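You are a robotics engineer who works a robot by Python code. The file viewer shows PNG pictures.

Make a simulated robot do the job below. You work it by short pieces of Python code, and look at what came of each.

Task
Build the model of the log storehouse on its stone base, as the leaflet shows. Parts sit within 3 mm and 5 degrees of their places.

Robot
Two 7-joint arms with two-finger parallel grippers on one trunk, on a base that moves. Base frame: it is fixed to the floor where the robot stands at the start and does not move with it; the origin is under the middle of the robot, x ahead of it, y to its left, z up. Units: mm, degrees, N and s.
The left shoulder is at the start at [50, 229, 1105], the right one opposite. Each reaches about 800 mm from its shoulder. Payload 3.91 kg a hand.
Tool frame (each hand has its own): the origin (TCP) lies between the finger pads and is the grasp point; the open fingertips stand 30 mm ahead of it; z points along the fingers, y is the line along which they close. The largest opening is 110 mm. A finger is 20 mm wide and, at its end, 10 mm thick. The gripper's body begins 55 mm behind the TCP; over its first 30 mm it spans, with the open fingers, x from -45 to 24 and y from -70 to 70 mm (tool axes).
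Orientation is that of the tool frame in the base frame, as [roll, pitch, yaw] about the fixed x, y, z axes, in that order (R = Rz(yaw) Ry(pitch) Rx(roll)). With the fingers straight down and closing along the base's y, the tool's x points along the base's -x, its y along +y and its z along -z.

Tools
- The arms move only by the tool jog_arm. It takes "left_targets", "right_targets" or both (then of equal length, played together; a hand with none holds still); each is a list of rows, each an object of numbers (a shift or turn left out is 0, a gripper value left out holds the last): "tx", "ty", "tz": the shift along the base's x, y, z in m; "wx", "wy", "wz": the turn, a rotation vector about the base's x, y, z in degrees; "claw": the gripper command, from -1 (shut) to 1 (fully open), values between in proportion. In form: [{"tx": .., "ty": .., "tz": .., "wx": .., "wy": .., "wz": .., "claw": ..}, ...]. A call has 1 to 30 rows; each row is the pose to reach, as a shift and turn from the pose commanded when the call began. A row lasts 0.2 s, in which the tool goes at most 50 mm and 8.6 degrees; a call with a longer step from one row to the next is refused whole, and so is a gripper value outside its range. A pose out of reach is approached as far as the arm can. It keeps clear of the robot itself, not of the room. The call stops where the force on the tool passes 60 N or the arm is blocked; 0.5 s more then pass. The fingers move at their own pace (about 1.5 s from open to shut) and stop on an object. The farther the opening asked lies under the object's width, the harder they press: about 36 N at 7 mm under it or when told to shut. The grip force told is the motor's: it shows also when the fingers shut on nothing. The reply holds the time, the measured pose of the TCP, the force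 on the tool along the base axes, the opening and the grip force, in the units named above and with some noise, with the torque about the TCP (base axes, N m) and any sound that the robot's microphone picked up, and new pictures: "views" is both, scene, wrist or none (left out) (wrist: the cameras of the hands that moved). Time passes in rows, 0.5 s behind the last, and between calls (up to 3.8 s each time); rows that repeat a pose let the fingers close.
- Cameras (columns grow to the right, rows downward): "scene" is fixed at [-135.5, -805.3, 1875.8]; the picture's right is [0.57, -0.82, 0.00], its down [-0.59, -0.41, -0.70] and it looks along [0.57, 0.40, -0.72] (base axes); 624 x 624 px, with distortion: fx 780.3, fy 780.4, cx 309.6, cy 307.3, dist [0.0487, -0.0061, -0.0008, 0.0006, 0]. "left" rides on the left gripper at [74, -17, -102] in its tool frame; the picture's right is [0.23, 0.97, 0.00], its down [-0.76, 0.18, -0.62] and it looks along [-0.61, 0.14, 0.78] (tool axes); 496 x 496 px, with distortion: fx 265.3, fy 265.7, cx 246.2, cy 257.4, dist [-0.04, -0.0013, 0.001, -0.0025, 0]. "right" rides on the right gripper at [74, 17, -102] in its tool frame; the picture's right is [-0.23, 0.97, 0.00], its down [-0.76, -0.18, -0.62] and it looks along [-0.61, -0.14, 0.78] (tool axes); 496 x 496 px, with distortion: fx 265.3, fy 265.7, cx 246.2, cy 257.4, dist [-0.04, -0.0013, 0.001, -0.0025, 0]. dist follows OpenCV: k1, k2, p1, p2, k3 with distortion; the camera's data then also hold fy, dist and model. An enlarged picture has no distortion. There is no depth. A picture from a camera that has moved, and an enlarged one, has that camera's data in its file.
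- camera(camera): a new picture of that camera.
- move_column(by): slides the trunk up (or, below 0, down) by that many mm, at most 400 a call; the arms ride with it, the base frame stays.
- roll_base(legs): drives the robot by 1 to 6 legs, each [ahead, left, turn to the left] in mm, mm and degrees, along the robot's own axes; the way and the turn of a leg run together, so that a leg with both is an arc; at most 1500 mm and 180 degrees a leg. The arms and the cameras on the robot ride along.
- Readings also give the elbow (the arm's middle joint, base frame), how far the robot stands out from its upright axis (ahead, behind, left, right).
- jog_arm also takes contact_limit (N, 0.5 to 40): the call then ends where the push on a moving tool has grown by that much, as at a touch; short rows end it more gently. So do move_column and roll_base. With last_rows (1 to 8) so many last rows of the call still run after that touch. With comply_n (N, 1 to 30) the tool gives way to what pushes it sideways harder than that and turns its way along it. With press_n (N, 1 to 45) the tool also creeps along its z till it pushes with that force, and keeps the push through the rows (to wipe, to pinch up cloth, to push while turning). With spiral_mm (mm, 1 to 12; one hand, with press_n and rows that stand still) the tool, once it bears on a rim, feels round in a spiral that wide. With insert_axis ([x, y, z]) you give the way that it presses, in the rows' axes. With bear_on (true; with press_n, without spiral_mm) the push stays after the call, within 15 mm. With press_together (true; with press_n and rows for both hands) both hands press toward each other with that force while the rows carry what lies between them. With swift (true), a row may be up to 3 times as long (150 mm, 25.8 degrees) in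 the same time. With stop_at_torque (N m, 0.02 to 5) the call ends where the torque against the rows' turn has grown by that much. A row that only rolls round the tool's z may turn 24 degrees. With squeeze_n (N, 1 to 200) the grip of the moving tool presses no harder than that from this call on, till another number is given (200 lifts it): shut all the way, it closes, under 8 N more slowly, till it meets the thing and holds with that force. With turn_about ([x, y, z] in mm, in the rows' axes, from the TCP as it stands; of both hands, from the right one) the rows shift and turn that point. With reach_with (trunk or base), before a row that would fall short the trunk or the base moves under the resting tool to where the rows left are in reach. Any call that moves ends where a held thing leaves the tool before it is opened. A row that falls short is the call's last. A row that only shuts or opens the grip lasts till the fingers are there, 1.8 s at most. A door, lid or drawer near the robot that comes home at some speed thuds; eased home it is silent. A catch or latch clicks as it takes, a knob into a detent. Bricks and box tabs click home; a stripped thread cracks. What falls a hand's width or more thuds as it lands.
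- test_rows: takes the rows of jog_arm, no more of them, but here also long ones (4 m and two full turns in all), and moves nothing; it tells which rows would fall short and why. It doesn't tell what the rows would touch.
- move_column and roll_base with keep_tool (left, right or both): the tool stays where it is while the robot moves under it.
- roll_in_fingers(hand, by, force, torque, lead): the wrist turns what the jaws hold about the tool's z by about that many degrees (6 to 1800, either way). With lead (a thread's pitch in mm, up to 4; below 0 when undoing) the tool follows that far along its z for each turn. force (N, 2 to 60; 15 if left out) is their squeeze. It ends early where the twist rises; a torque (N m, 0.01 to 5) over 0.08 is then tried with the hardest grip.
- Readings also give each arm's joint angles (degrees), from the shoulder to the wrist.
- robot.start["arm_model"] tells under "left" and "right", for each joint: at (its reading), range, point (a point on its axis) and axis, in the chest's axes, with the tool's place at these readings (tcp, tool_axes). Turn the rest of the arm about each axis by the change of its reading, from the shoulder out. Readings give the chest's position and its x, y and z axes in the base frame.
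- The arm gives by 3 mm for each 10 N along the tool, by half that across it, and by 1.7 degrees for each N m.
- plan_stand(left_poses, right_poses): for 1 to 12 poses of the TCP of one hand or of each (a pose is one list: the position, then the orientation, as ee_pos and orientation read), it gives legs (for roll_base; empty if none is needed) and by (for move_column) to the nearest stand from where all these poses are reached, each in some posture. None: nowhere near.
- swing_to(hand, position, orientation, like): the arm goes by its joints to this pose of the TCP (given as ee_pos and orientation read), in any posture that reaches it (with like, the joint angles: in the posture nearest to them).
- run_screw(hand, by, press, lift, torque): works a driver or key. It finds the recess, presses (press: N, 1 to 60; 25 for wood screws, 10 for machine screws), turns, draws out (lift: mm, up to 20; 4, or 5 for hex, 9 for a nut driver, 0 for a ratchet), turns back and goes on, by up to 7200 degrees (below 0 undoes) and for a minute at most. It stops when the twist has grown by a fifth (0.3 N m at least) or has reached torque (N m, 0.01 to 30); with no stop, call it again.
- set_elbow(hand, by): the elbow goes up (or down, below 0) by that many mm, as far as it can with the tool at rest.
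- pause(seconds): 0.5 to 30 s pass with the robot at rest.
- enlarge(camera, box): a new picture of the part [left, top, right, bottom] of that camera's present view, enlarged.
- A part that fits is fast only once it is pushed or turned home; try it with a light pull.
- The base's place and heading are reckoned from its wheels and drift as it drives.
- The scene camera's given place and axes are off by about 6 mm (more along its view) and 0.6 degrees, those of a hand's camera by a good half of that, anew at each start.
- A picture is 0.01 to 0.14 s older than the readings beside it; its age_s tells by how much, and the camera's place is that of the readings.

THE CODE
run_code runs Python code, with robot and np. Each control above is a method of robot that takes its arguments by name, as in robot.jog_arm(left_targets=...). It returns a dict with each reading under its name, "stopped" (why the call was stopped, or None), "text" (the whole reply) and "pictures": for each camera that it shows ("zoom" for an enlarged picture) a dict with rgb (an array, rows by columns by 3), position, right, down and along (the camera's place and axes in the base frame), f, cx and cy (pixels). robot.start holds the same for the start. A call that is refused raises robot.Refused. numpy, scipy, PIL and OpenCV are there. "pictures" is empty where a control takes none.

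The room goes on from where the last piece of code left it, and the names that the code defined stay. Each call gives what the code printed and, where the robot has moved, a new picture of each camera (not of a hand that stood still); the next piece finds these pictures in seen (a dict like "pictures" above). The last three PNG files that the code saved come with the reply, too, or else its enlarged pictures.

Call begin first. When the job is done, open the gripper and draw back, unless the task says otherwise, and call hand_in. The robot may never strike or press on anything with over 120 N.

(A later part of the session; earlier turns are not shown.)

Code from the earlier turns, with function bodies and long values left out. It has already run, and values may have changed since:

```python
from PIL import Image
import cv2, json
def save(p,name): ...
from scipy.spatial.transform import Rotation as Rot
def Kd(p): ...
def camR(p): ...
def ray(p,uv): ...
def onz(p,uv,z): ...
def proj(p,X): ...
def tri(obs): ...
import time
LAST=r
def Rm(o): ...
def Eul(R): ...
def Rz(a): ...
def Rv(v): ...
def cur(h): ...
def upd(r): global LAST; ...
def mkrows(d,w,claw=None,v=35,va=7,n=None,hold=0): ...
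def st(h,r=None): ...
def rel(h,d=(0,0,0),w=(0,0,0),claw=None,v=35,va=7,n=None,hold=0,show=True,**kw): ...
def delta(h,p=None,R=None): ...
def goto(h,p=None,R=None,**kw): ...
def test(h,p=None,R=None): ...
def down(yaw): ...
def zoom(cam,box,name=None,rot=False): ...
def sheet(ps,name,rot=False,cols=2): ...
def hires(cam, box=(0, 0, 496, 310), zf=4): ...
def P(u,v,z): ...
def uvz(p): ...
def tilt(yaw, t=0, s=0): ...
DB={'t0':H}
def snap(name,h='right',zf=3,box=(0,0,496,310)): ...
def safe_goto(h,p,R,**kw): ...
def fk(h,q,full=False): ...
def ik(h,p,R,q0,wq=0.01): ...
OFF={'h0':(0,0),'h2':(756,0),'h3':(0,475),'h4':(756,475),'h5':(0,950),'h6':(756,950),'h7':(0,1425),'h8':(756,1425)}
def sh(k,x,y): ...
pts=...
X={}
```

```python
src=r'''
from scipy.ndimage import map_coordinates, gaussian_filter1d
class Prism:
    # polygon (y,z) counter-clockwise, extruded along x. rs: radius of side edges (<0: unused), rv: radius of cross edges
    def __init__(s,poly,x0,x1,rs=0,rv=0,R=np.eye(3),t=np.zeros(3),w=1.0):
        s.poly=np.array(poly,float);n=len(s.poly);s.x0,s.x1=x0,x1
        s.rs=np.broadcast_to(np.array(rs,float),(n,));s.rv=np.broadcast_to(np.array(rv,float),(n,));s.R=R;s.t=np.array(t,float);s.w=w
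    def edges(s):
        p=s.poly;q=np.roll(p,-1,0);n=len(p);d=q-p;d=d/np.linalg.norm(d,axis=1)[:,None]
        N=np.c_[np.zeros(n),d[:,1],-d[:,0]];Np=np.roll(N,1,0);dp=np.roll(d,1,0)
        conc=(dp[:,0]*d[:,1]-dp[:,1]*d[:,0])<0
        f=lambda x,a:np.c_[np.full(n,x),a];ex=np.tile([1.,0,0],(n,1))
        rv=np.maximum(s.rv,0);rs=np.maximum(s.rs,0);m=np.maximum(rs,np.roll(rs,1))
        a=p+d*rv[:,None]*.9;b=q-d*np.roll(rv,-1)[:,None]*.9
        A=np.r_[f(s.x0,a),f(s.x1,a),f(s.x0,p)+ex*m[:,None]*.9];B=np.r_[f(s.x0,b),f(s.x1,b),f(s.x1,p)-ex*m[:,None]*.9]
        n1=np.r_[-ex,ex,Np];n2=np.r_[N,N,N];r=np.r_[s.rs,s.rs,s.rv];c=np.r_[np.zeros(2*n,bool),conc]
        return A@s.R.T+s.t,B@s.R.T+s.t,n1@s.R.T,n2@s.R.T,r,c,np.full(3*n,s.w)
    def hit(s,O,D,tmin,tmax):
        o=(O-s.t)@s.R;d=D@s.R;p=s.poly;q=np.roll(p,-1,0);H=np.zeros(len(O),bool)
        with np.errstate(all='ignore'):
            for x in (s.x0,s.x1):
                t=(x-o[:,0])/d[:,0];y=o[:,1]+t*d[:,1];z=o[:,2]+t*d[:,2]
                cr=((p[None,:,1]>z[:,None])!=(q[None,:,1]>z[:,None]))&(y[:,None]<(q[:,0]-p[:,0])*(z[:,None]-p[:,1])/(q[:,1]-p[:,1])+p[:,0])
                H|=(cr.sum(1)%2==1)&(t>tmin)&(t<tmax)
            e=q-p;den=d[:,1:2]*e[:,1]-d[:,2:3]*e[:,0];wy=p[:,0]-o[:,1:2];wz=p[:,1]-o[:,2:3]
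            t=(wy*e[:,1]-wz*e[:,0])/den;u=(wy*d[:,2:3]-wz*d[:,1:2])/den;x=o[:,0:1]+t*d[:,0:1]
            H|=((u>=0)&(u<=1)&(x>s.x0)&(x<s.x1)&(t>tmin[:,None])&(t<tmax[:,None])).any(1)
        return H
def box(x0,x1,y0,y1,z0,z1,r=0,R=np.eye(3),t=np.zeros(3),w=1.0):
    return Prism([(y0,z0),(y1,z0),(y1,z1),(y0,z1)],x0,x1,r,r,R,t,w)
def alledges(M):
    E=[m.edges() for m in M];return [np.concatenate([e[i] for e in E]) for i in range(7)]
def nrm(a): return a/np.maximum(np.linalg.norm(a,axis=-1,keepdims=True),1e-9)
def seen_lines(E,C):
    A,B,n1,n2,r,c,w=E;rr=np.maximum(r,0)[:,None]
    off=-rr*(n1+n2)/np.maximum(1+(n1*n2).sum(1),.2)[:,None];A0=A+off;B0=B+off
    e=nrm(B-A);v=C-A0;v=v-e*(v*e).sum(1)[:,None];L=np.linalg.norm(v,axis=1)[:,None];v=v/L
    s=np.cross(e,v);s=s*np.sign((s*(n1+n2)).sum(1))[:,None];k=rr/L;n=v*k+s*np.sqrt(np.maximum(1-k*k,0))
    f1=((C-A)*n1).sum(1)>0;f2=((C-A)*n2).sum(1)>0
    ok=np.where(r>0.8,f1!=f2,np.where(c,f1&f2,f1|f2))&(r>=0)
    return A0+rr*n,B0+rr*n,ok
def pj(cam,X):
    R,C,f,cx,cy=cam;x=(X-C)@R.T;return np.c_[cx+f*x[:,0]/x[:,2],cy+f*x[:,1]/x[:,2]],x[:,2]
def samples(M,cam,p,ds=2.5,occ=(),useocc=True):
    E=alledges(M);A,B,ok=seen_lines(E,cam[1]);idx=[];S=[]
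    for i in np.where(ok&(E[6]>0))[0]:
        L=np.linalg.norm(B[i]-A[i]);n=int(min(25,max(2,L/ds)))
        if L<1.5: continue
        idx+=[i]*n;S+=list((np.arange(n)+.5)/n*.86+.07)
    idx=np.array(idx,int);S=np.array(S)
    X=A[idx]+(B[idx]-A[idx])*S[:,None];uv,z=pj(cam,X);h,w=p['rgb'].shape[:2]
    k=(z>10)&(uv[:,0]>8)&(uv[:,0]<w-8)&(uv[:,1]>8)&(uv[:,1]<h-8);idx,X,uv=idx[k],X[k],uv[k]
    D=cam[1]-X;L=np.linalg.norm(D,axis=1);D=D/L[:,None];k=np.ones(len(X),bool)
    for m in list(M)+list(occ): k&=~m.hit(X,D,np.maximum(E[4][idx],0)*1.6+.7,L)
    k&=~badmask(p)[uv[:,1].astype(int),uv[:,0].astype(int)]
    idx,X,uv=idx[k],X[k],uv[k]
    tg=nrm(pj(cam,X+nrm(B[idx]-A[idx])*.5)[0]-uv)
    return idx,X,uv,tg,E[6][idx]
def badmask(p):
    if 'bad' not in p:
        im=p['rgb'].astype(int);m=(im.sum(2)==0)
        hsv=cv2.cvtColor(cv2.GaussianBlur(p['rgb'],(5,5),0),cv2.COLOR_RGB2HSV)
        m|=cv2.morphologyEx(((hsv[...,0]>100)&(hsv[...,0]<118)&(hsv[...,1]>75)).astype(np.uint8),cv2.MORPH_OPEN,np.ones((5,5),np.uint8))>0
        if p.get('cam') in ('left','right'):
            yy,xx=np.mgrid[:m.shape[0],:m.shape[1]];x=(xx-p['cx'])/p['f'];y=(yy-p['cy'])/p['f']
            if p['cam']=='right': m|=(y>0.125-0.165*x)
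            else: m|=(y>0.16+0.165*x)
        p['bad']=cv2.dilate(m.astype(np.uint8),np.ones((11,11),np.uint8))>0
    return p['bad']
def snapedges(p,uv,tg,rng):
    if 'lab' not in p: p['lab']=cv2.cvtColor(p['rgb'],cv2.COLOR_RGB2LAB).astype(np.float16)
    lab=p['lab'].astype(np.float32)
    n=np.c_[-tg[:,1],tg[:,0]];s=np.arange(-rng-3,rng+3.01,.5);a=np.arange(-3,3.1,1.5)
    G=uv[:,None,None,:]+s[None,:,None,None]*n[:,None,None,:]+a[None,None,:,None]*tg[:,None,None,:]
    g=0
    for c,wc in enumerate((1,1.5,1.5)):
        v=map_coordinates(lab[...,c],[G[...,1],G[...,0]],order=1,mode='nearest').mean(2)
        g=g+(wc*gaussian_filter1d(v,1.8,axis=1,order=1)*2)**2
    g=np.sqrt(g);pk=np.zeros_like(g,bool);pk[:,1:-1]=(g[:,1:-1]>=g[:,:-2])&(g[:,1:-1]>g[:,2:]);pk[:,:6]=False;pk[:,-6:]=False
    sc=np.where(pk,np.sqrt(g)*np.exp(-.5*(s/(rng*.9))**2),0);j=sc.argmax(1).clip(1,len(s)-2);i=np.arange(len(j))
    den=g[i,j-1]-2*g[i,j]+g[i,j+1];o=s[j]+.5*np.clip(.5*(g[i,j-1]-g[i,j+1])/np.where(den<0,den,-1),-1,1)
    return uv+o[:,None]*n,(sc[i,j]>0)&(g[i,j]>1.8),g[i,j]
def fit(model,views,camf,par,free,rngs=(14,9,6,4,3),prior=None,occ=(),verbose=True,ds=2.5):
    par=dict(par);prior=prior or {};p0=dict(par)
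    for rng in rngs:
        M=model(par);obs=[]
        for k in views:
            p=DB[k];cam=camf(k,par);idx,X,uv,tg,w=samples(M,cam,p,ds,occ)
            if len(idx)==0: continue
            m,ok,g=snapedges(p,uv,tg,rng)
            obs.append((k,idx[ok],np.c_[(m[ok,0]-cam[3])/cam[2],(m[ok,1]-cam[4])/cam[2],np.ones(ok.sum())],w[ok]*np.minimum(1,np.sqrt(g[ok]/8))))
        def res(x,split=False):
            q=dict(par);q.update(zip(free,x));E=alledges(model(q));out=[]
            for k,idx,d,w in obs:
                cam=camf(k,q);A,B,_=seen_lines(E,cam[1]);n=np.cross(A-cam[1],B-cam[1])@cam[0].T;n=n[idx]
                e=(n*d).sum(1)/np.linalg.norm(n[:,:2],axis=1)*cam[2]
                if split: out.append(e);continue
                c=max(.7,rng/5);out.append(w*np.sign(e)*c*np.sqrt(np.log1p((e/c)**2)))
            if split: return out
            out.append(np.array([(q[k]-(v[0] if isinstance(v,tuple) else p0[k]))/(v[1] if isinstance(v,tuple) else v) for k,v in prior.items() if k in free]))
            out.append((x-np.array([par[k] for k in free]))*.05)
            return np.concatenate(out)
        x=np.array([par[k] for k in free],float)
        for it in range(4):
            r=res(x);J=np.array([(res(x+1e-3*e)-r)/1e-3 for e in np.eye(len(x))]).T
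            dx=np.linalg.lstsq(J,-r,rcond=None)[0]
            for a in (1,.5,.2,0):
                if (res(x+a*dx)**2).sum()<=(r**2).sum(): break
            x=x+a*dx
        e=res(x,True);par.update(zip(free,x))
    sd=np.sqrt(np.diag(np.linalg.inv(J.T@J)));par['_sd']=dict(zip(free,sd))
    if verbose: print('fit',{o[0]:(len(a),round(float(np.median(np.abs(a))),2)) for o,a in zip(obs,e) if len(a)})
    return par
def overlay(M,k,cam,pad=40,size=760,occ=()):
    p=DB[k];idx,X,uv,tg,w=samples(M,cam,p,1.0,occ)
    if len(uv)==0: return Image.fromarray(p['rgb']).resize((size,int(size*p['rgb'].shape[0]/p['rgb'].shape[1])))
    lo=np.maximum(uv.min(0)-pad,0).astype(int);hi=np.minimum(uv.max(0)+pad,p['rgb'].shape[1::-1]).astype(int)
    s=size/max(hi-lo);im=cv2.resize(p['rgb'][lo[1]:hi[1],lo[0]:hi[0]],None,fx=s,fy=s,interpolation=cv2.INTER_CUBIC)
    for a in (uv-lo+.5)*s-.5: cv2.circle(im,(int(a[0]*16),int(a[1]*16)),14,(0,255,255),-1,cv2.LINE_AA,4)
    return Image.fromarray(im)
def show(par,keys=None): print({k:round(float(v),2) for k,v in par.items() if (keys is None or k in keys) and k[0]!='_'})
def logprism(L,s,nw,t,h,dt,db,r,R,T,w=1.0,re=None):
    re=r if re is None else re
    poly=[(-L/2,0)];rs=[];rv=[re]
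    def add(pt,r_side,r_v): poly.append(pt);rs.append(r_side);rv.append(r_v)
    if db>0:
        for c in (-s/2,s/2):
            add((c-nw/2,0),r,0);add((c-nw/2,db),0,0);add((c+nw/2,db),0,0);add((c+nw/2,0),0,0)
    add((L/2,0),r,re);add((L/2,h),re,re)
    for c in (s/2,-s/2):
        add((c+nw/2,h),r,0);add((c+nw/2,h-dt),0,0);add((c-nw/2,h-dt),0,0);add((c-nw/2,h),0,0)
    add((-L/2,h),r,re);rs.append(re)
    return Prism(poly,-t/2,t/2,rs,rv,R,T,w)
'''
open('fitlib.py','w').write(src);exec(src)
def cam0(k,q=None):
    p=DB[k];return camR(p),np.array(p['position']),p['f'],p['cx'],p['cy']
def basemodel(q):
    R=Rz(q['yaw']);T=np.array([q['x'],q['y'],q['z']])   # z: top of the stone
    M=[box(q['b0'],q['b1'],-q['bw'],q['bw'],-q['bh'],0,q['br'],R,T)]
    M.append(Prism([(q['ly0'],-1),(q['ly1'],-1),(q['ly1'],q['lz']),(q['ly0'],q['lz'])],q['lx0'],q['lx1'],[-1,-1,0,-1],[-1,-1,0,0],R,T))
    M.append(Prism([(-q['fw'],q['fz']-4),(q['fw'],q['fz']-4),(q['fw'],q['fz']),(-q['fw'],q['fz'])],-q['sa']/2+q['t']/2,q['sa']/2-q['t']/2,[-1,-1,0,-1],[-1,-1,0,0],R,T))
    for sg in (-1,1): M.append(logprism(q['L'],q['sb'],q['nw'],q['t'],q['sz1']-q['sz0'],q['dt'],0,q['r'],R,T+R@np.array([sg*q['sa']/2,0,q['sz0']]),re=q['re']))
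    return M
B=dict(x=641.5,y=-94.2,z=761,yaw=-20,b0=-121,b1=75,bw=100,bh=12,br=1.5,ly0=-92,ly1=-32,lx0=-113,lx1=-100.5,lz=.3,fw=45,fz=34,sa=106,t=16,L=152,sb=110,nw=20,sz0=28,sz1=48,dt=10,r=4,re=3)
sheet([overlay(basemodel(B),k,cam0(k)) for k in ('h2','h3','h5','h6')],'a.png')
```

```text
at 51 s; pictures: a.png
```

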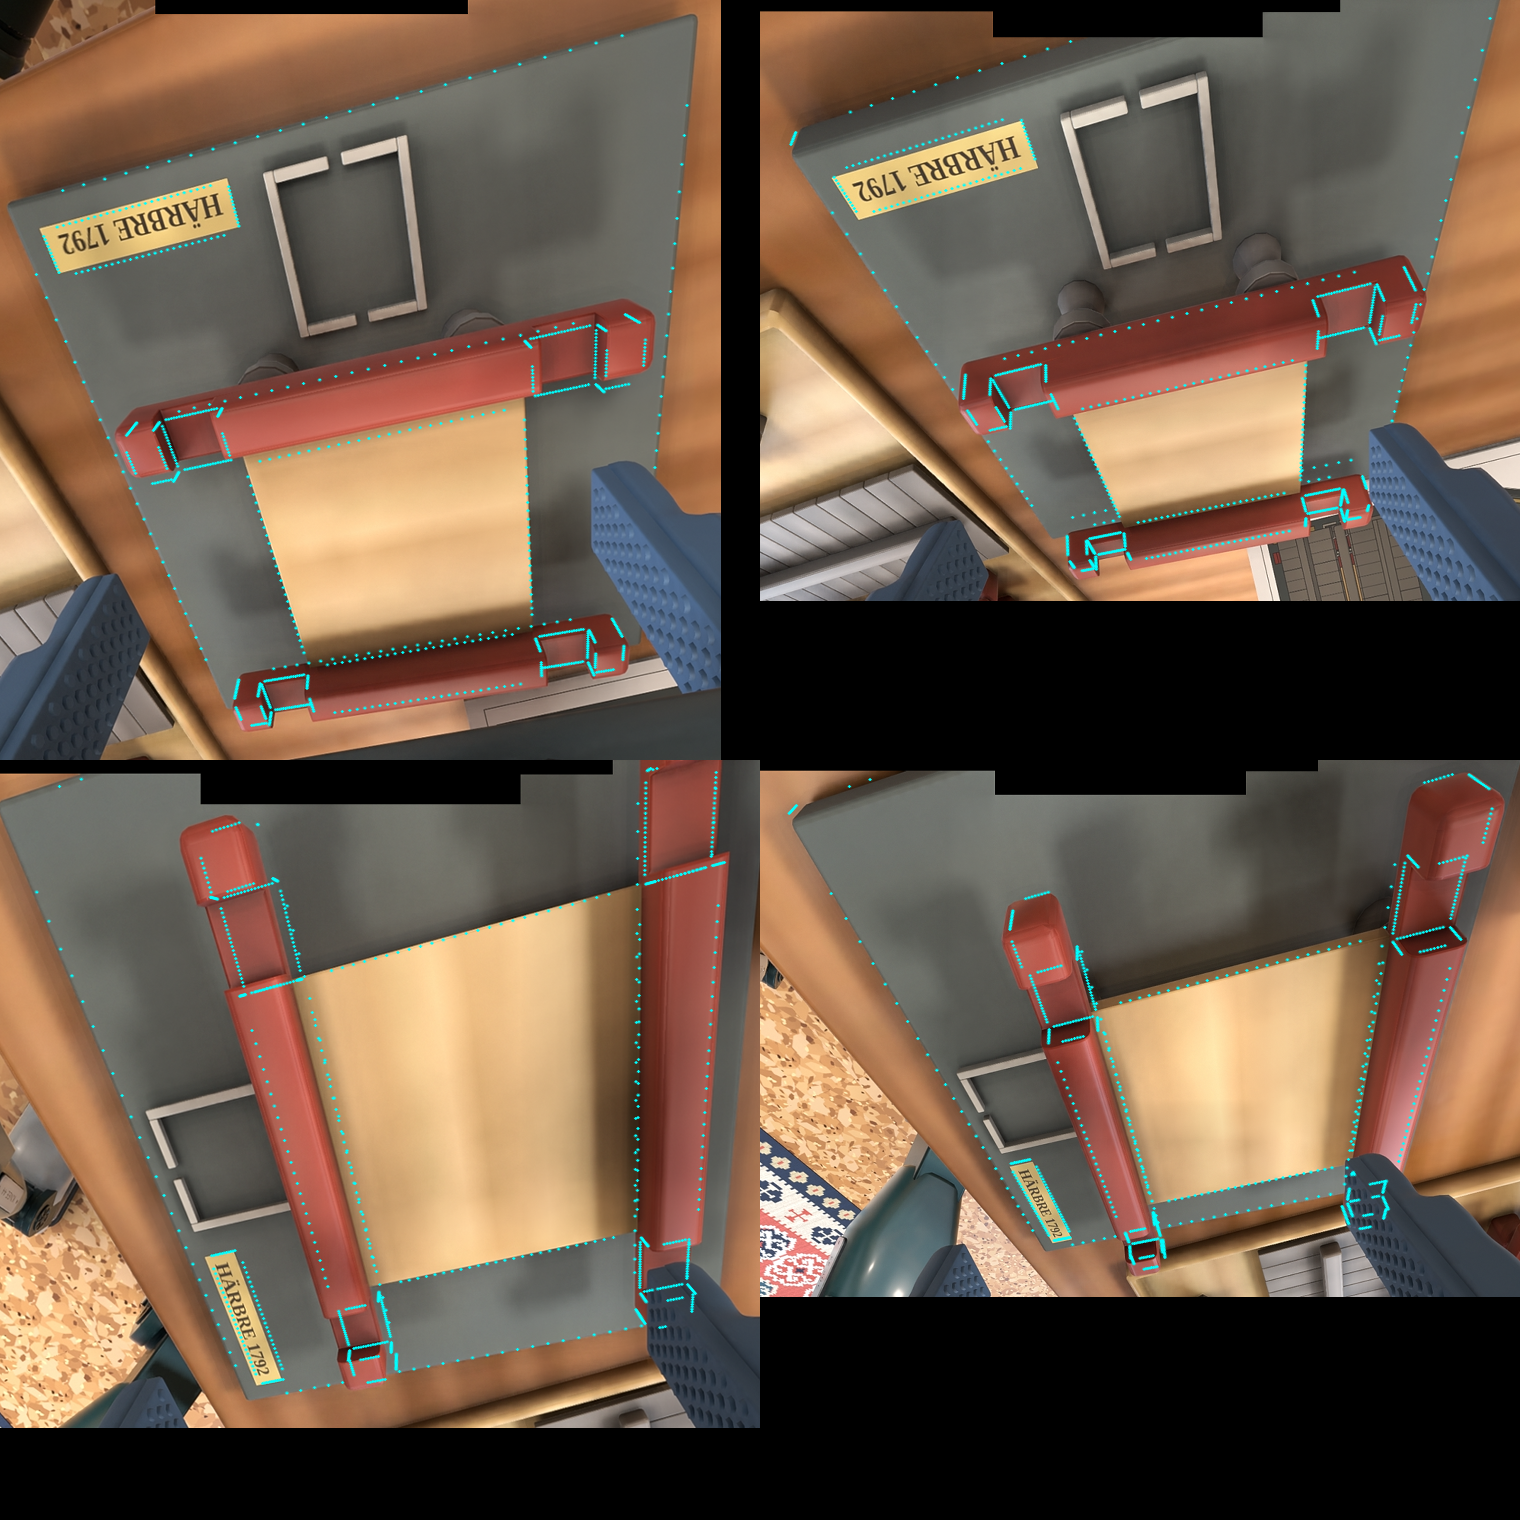

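```python
def camfree(k,q):
    R,C,f,cx,cy=cam0(k);g=lambda n:q.get(k+n,0)
    w=np.array([g('rx')+q.get('hrx',0),g('ry')+q.get('hry',0),g('rz')+q.get('hrz',0)])
    return Rv(w)@R,C+np.array([g('tx'),g('ty'),g('tz')])+R.T@np.array([q.get('htx',0),q.get('hty',0),q.get('htz',0)]),f,cx,cy
HV=['h0','h1','h2','h3','h4','h5','h6','h7','h8']
B.update(sa=110,sz1=51,sz0=29,dt=11,b1=82,x=641,y=-94,z=762)
HE=['htx','hty','htz','hrx','hry','hrz']
pr={k:(0,4.) if k[1]=='t' else (0,.5) for k in HE}
for k in HV:
    for n in ('tx','ty','tz'): pr[k+n]=(0,1.0)
    for n in ('rx','ry','rz'): pr[k+n]=(0,.15)
q=dict(B);q.update({k:0 for k in pr})
t0=time.time()
q=fit(basemodel,HV,camfree,q,['x','y','z','yaw']+list(pr),rngs=(16,12),prior=pr,ds=4)
q=fit(basemodel,HV,camfree,q,[k for k in B if k not in('lz','br','r','re')]+list(pr),rngs=(12,8,5),prior=pr,ds=4)
print(time.time()-t0);show(q,list(B)+HE)
sheet([overlay(basemodel(q),k,camfree(k,q)) for k in ('h2','h3','h5','h6')],'a.png')
```

```text
fit {'h0': (337, 0.86), 'h1': (391, 0.93), 'h2': (383, 1.75), 'h3': (349, 1.58), 'h4': (372, 1.23), 'h5': (351, 0.52), 'h6': (371, 0.88), 'h7': (348, 0.52), 'h8': (352, 0.66)}
fit {'h0': (338, 0.17), 'h1': (397, 0.12), 'h2': (380, 0.11), 'h3': (337, 0.1), 'h4': (358, 0.16), 'h5': (374, 0.19), 'h6': (369, 0.28), 'h7': (361, 0.17), 'h8': (349, 0.24)}
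21.8866229057312
{'x': 640.75, 'y': -94.17, 'z': 766.37, 'yaw': -20.61, 'b0': -119.92, 'b1': 89.73, 'bw': 99.82, 'bh': 15.75, 'br': 1.5, 'ly0': -91.98, 'ly1': -31.92, 'lx0': -112.04, 'lx1': -99.97, 'lz': 0.3, 'fw': 45.04, 'fz': 31.85, 'sa': 110.03, 't': 15.92, 'L': 153.36, 'sb': 109.88, 'nw': 17.25, 'sz0': 25.88, 'sz1': 49.72, 'dt': 11.52, 'r': 4.0, 're': 3.0, 'htx': 0.41, 'hty': 2.75, 'htz': -2.45, 'hrx': 0.04, 'hry': 0.27, 'hrz': -0.43}
at 51 s; pictures: a.png
```

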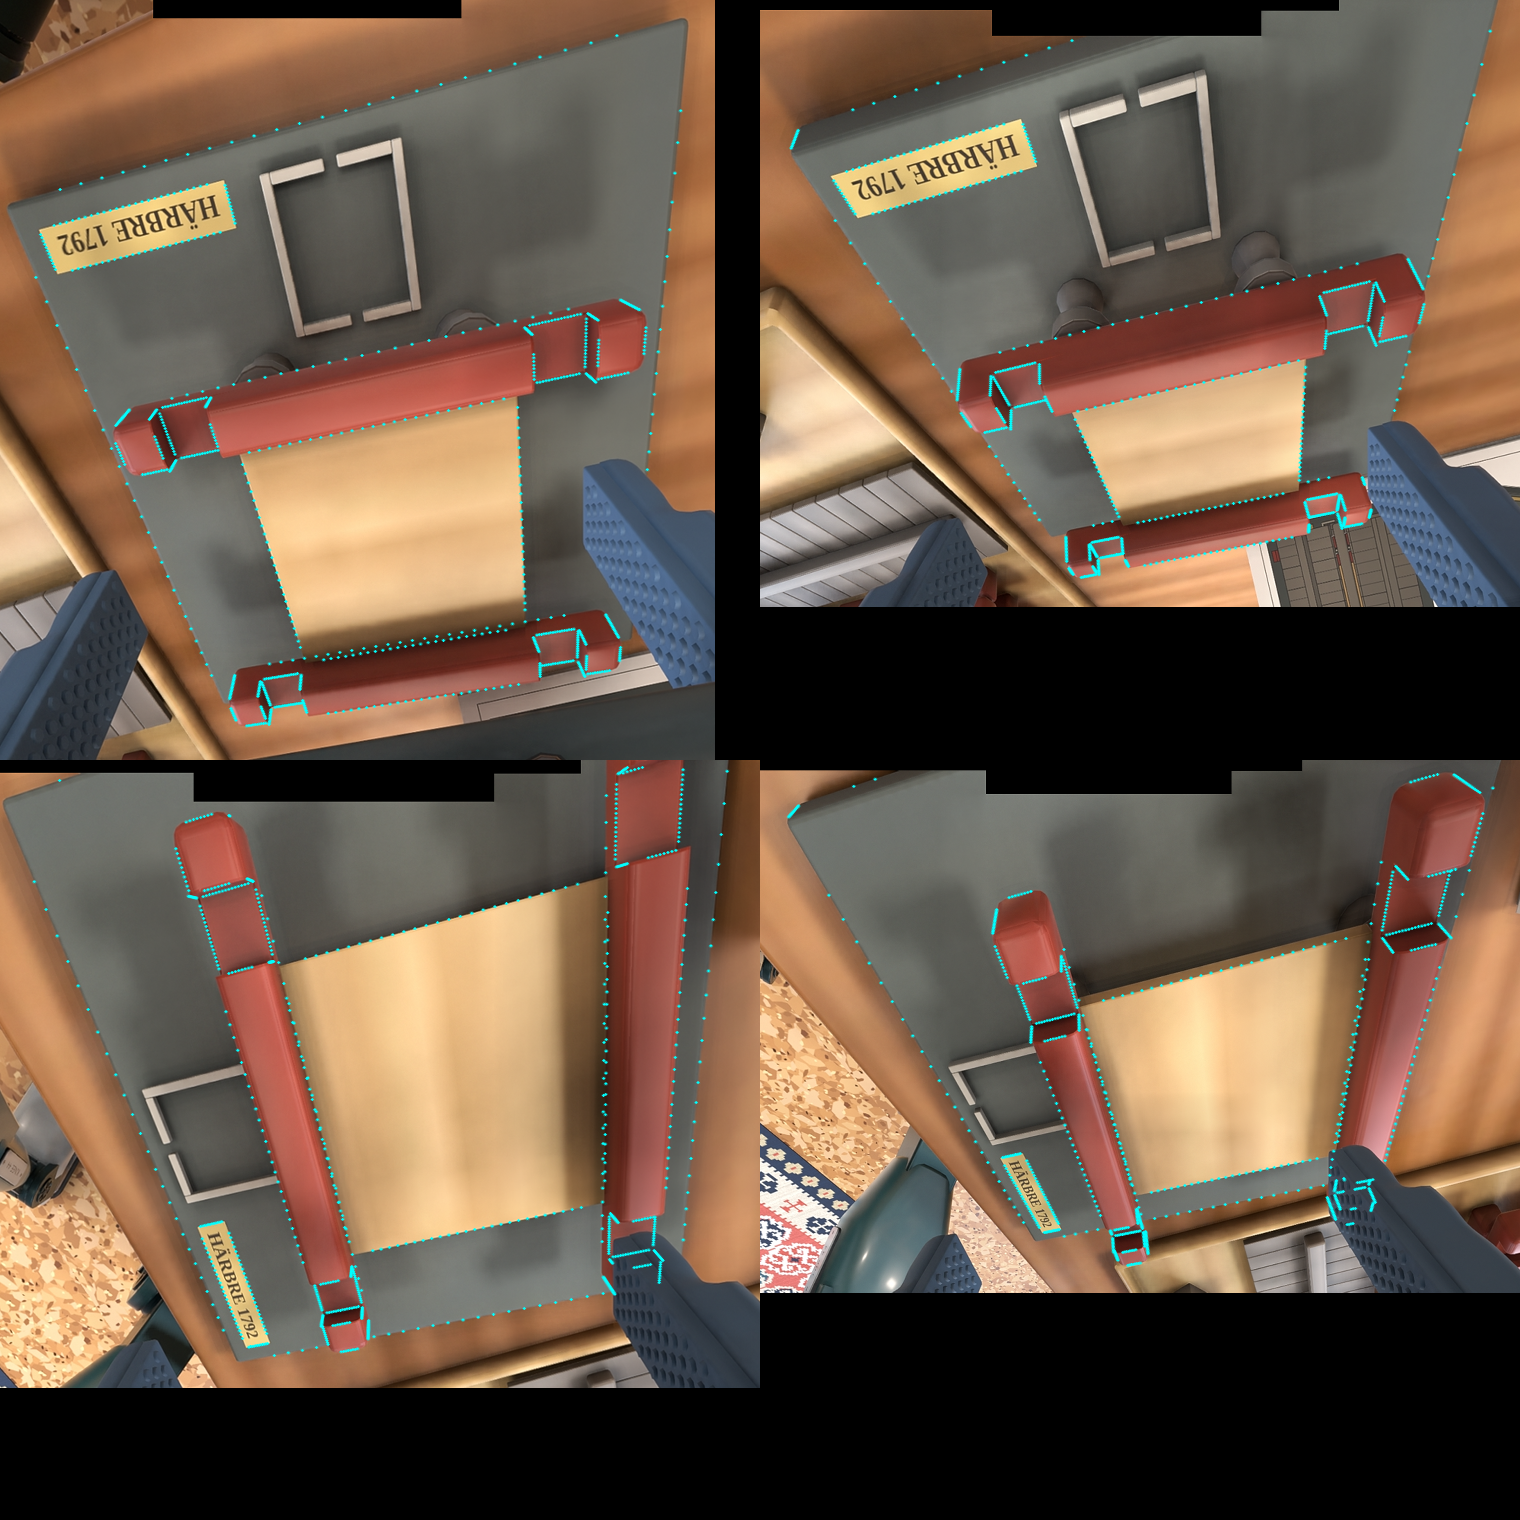

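```python
np.set_printoptions(precision=2,suppress=True,linewidth=170)
q=fit(basemodel,HV,camfree,q,[k for k in B if k not in('lz',)]+list(pr),rngs=(4,3),prior=pr,ds=3)
show(q,list(B)+HE)
for k in HV:
    R,C,*_=camfree(k,q);p=DB[k]
    print(k,np.array([q[k+n] for n in ('tx','ty','tz','rx','ry','rz')]),' in tool:',p['Rt'].T@(C-p['tcp']),Rot.from_matrix(R@p['Rt']@(camR(DB['h2'])@DB['h2']['Rt']).T).as_rotvec(degrees=True))
qB=dict(q)
im=Image.fromarray(DB['h6']['rgb']).crop((1030,0,1290,320)).resize((780,960),Image.BICUBIC)
im2=Image.fromarray(DB['h3']['rgb']).crop((900,300,1120,500)).resize((880,800),Image.BICUBIC)
sheet([im,im2],'a.png')
```

```text
fit {'h0': (405, 0.1), 'h1': (468, 0.08), 'h2': (448, 0.09), 'h3': (408, 0.09), 'h4': (418, 0.11), 'h5': (435, 0.12), 'h6': (416, 0.2), 'h7': (418, 0.11), 'h8': (398, 0.15)}
{'x': 640.76, 'y': -94.15, 'z': 766.64, 'yaw': -20.66, 'b0': -120.29, 'b1': 90.13, 'bw': 100.22, 'bh': 16.04, 'br': 2.18, 'ly0': -92.16, 'ly1': -31.97, 'lx0': -112.3, 'lx1': -100.21, 'lz': 0.3, 'fw': 45.14, 'fz': 31.82, 'sa': 110.26, 't': 15.99, 'L': 154.25, 'sb': 110.19, 'nw': 17.27, 'sz0': 25.91, 'sz1': 49.6, 'dt': 11.54, 'r': 3.81, 're': 3.7, 'htx': 0.4, 'hty': 3.23, 'htz': -3.15, 'hrx': 0.01, 'hry': 0.3, 'hrz': -0.47}
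h0 [-0.01  0.34  0.69  0.03  0.07 -0.05]  in tool: [  75.03   16.6  -105.64] [ 0.11  0.29 -0.46]
h1 [-0.04 -0.45  0.21  0.02 -0.   -0.02]  in tool: [  73.84   17.22 -106.04] [ 0.07  0.29 -0.52]
h2 [-0.18  0.37 -0.19  0.07  0.04 -0.03]  in tool: [  73.09   15.61 -105.56] [ 0.09  0.34 -0.5 ]
h3 [ 0.58  0.09 -1.1   0.04  0.    0.12]  in tool: [  74.08   18.11 -105.07] [ 0.27  0.47 -0.34]
h4 [-0.11 -0.55  0.64 -0.12  0.04  0.04]  in tool: [  73.46   17.44 -105.66] [ 0.17  0.52 -0.39]
h5 [ 0.56  0.12 -0.27 -0.03 -0.06 -0.06]  in tool: [  72.75   15.96 -105.76] [ 0.08  0.32 -0.44]
h6 [0.41 0.5  0.74 0.01 0.05 0.08]  in tool: [  74.05   17.17 -105.87] [ 0.14  0.25 -0.4 ]
h7 [ 0.82  0.4   0.24 -0.06  0.   -0.1 ]  in tool: [  72.65   17.65 -105.02] [ 0.05  0.4  -0.49]
h8 [ 0.51  0.67 -0.56  0.04 -0.12 -0.03]  in tool: [  73.12   17.66 -106.01] [ 0.14  0.34 -0.5 ]
at 51 s; pictures: a.png
```

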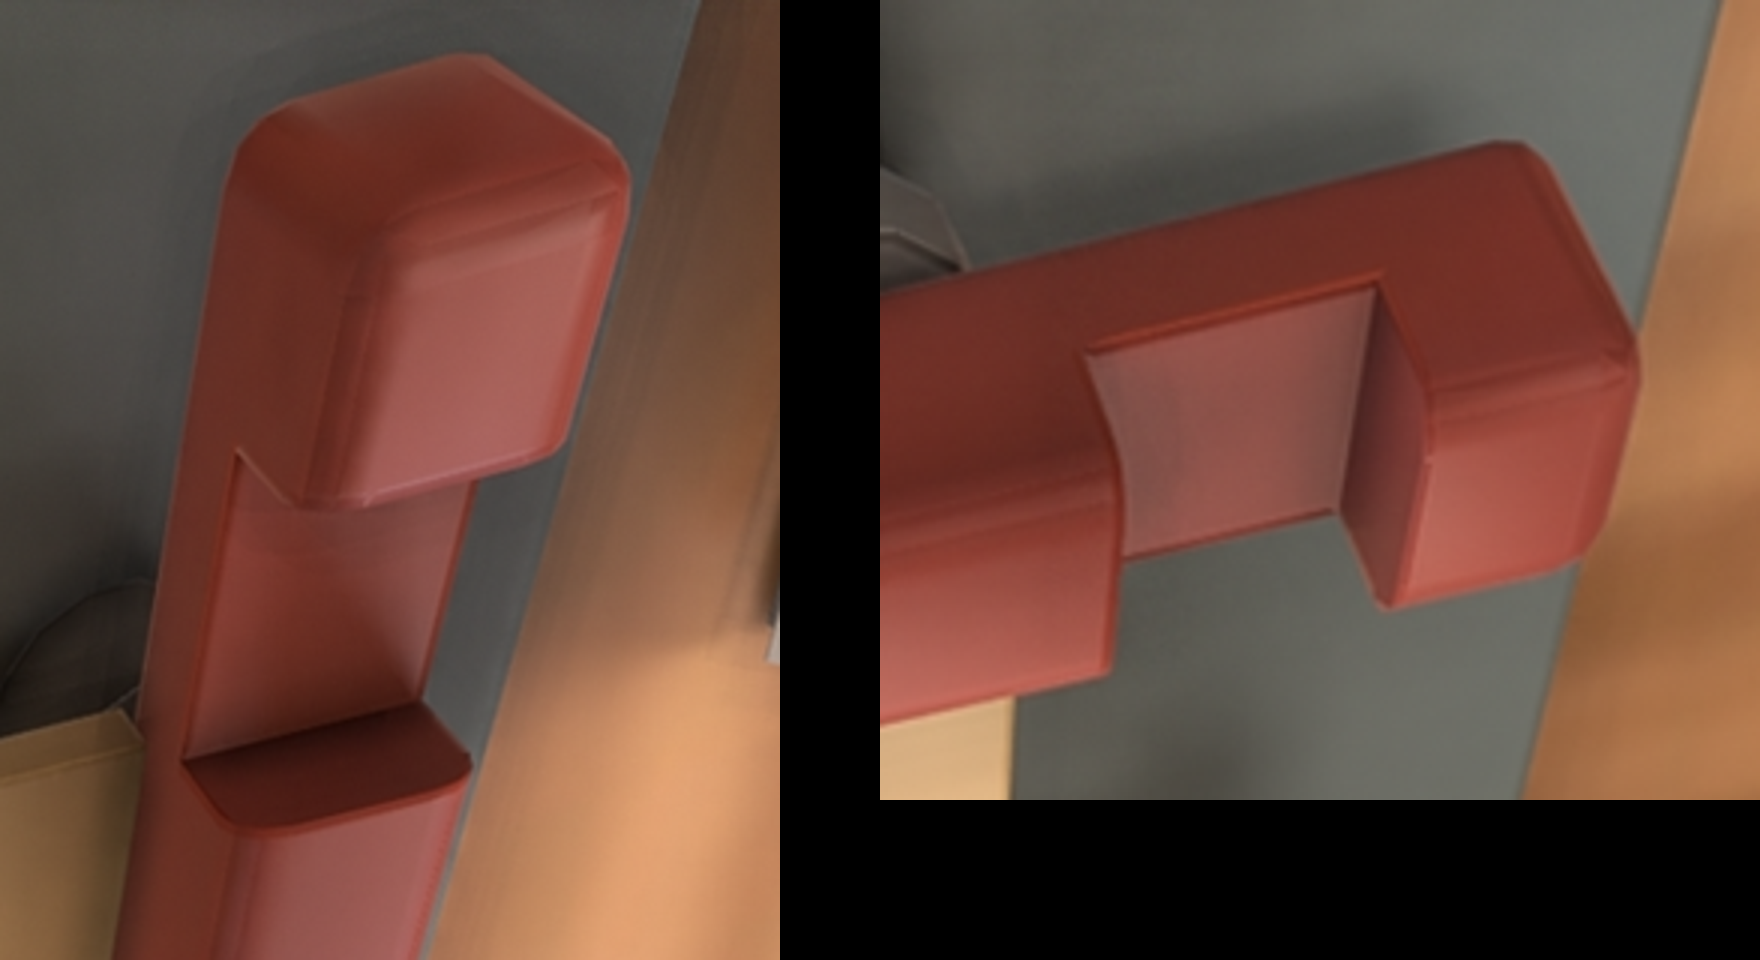

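```python
HEr={k:qB[k] for k in HE}
goto('right',P(590,30,950),tilt(-120,0),show=False)
for name,p,R in [('t1',P(760,-160,930),tilt(-104,0)),('t2',P(760,-380,930),tilt(-104,0)),('t3',P(740,-420,900),tilt(-30,10)),('t4',P(740,-200,900),tilt(-14,10)),('t5',P(790,-280,910),tilt(-14,0)),('t6',P(640,-180,880),tilt(-14,10)),('t7',P(620,-400,880),tilt(-14,10))]:
    if safe_goto('right',p,R,show=False): snap(name);print(LAST['right_joint angles'],LAST['right_elbow'])
sheet([Image.fromarray(DB[k]['rgb']).resize((756,475)) for k in ('t1','t2','t3','t4','t5','t6','t7') if k in DB],'a.png')
```

```text
t1 tcp uvz [ 760.42 -160.92  928.3 ] ori [-180.     0.    75.8] cam in tool [  73.87   16.38 -100.9 ] chest [144.3, -91.7, 1131.9]
[78.8, 67.7, -77.6, 94.6, -94.1, 92.3, -33.2] [463.7, -528.7, 1109.6]
t2 tcp uvz [ 759.5  -380.05  928.7 ] ori [180.    0.1  75.8] cam in tool [  73.24   15.77 -101.43] chest [144.3, -91.7, 1131.9]
[72.8, 93.3, -75.9, 88.9, -89.0, 86.9, -63.9] [347.6, -595.9, 1135.8]
t3 tcp uvz [ 740.22 -417.63  900.6 ] ori [179.7   9.9 149.9] cam in tool [  73.71   15.22 -101.71] chest [144.9, -91.3, 1127.5]
[74.1, 103.6, -84.9, 98.3, -94.4, 71.7, -137.3] [293.5, -606.8, 1144.3]
t4 tcp uvz [ 737.64 -201.84  900.5 ] ori [-179.8   10.   166. ] cam in tool [  75.21   16.34 -101.97] chest [144.9, -91.4, 1127.5]
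[72.9, 79.5, -78.0, 109.2, -103.3, 81.6, -119.3] [412.6, -565.6, 1111.5]
t5 tcp uvz [ 793.74 -278.86  909.6 ] ori [179.7  -0.1 166. ] cam in tool [  74.89   16.23 -102.19] chest [144.9, -91.3, 1127.5]
[73.7, 78.3, -75.4, 85.6, -92.9, 88.3, -143.0] [421.4, -563.6, 1107.6]
t6 tcp uvz [ 640.5  -180.92  882.  ] ori [180.   10.1 166.1] cam in tool [  73.33   17.89 -101.74] chest [144.9, -91.4, 1127.5]
[65.9, 83.8, -77.4, 129.9, -109.3, 80.7, -102.0] [391.1, -580.4, 1106.8]
t7 tcp uvz [ 617.73 -399.22  881.5 ] ori [180.   10.1 166.1] cam in tool [ 73.2   16.68 -99.58] chest [144.9, -91.3, 1127.6]
[66.4, 122.2, -89.6, 124.4, -97.2, 58.3, -144.4] [206.5, -596.4, 1186.5]
at 72 s; pictures: scene, right, a.png
```

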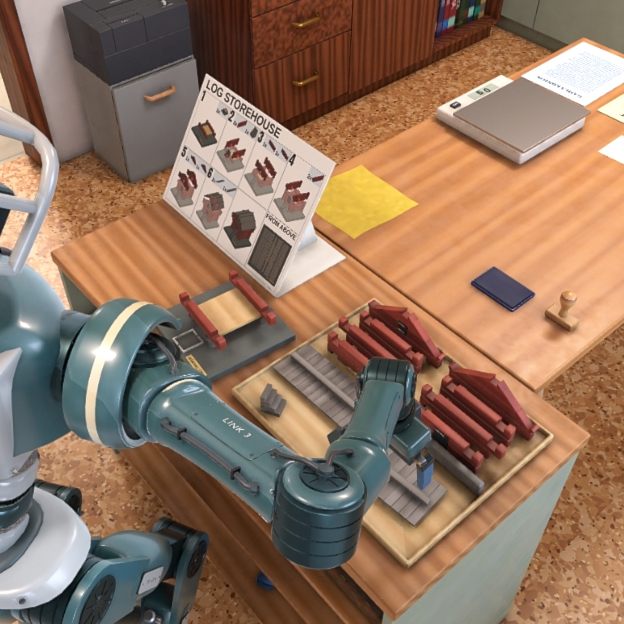

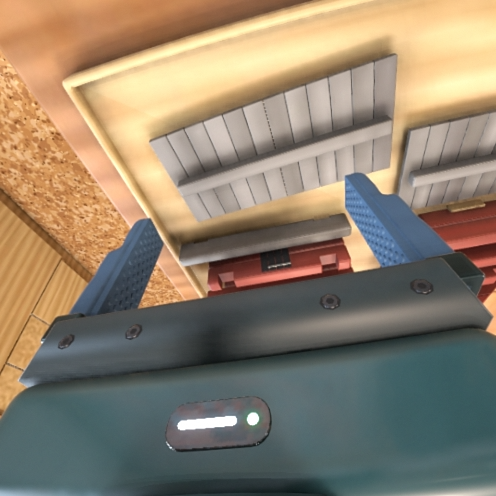

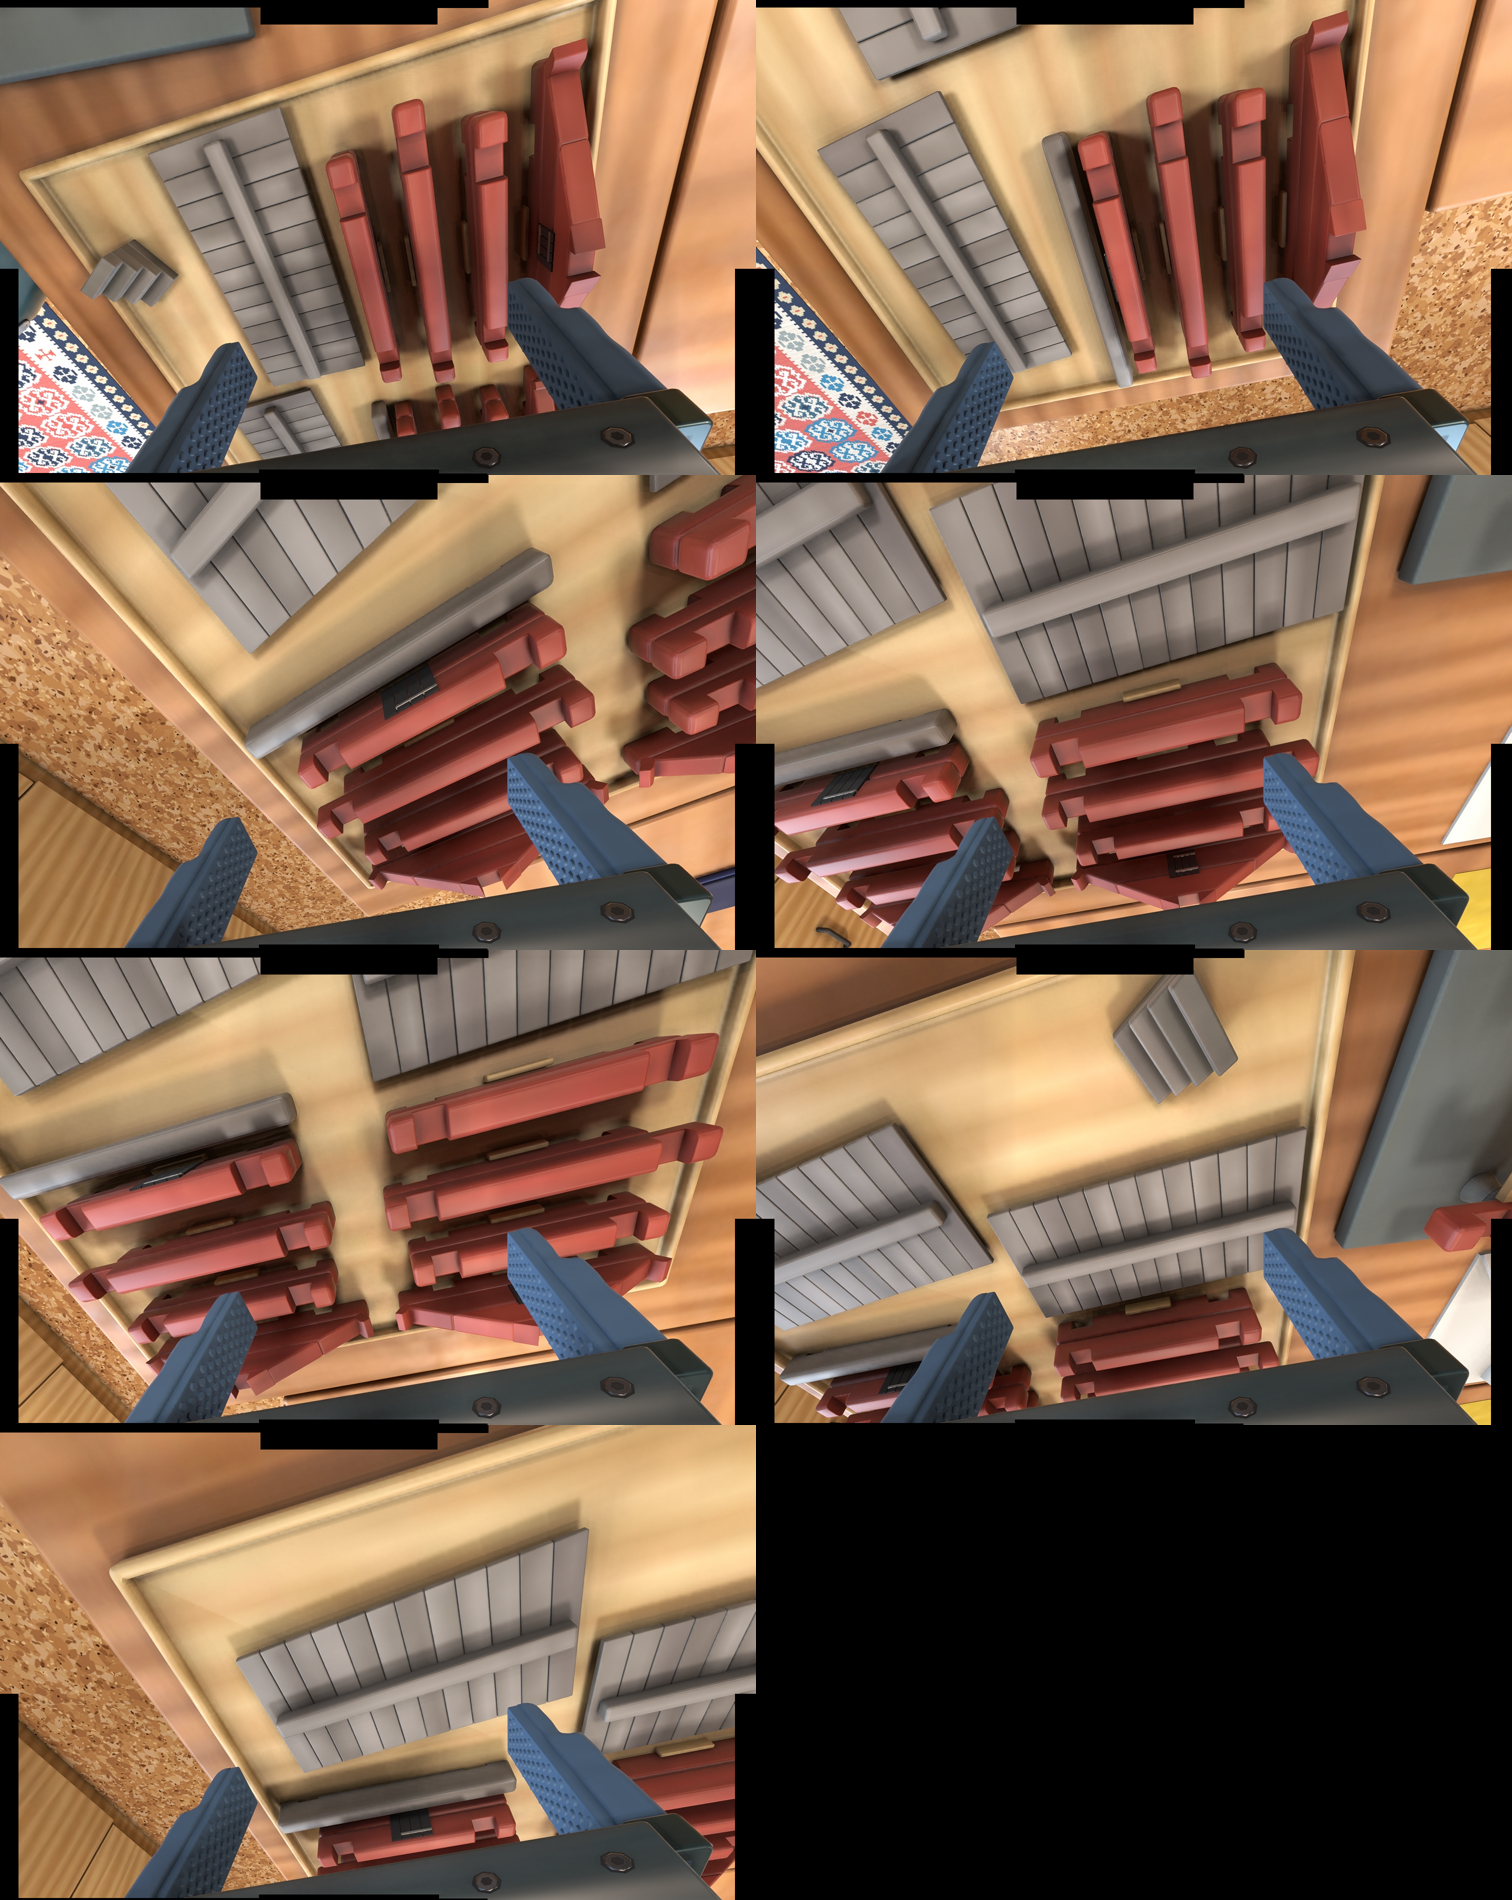

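```python
save(DB['t5'],'a.png');save(DB['t1'],'b.png');save(DB['t4'],'c.png')
```

```text
at 72 s; pictures: a.png, b.png, c.png
```

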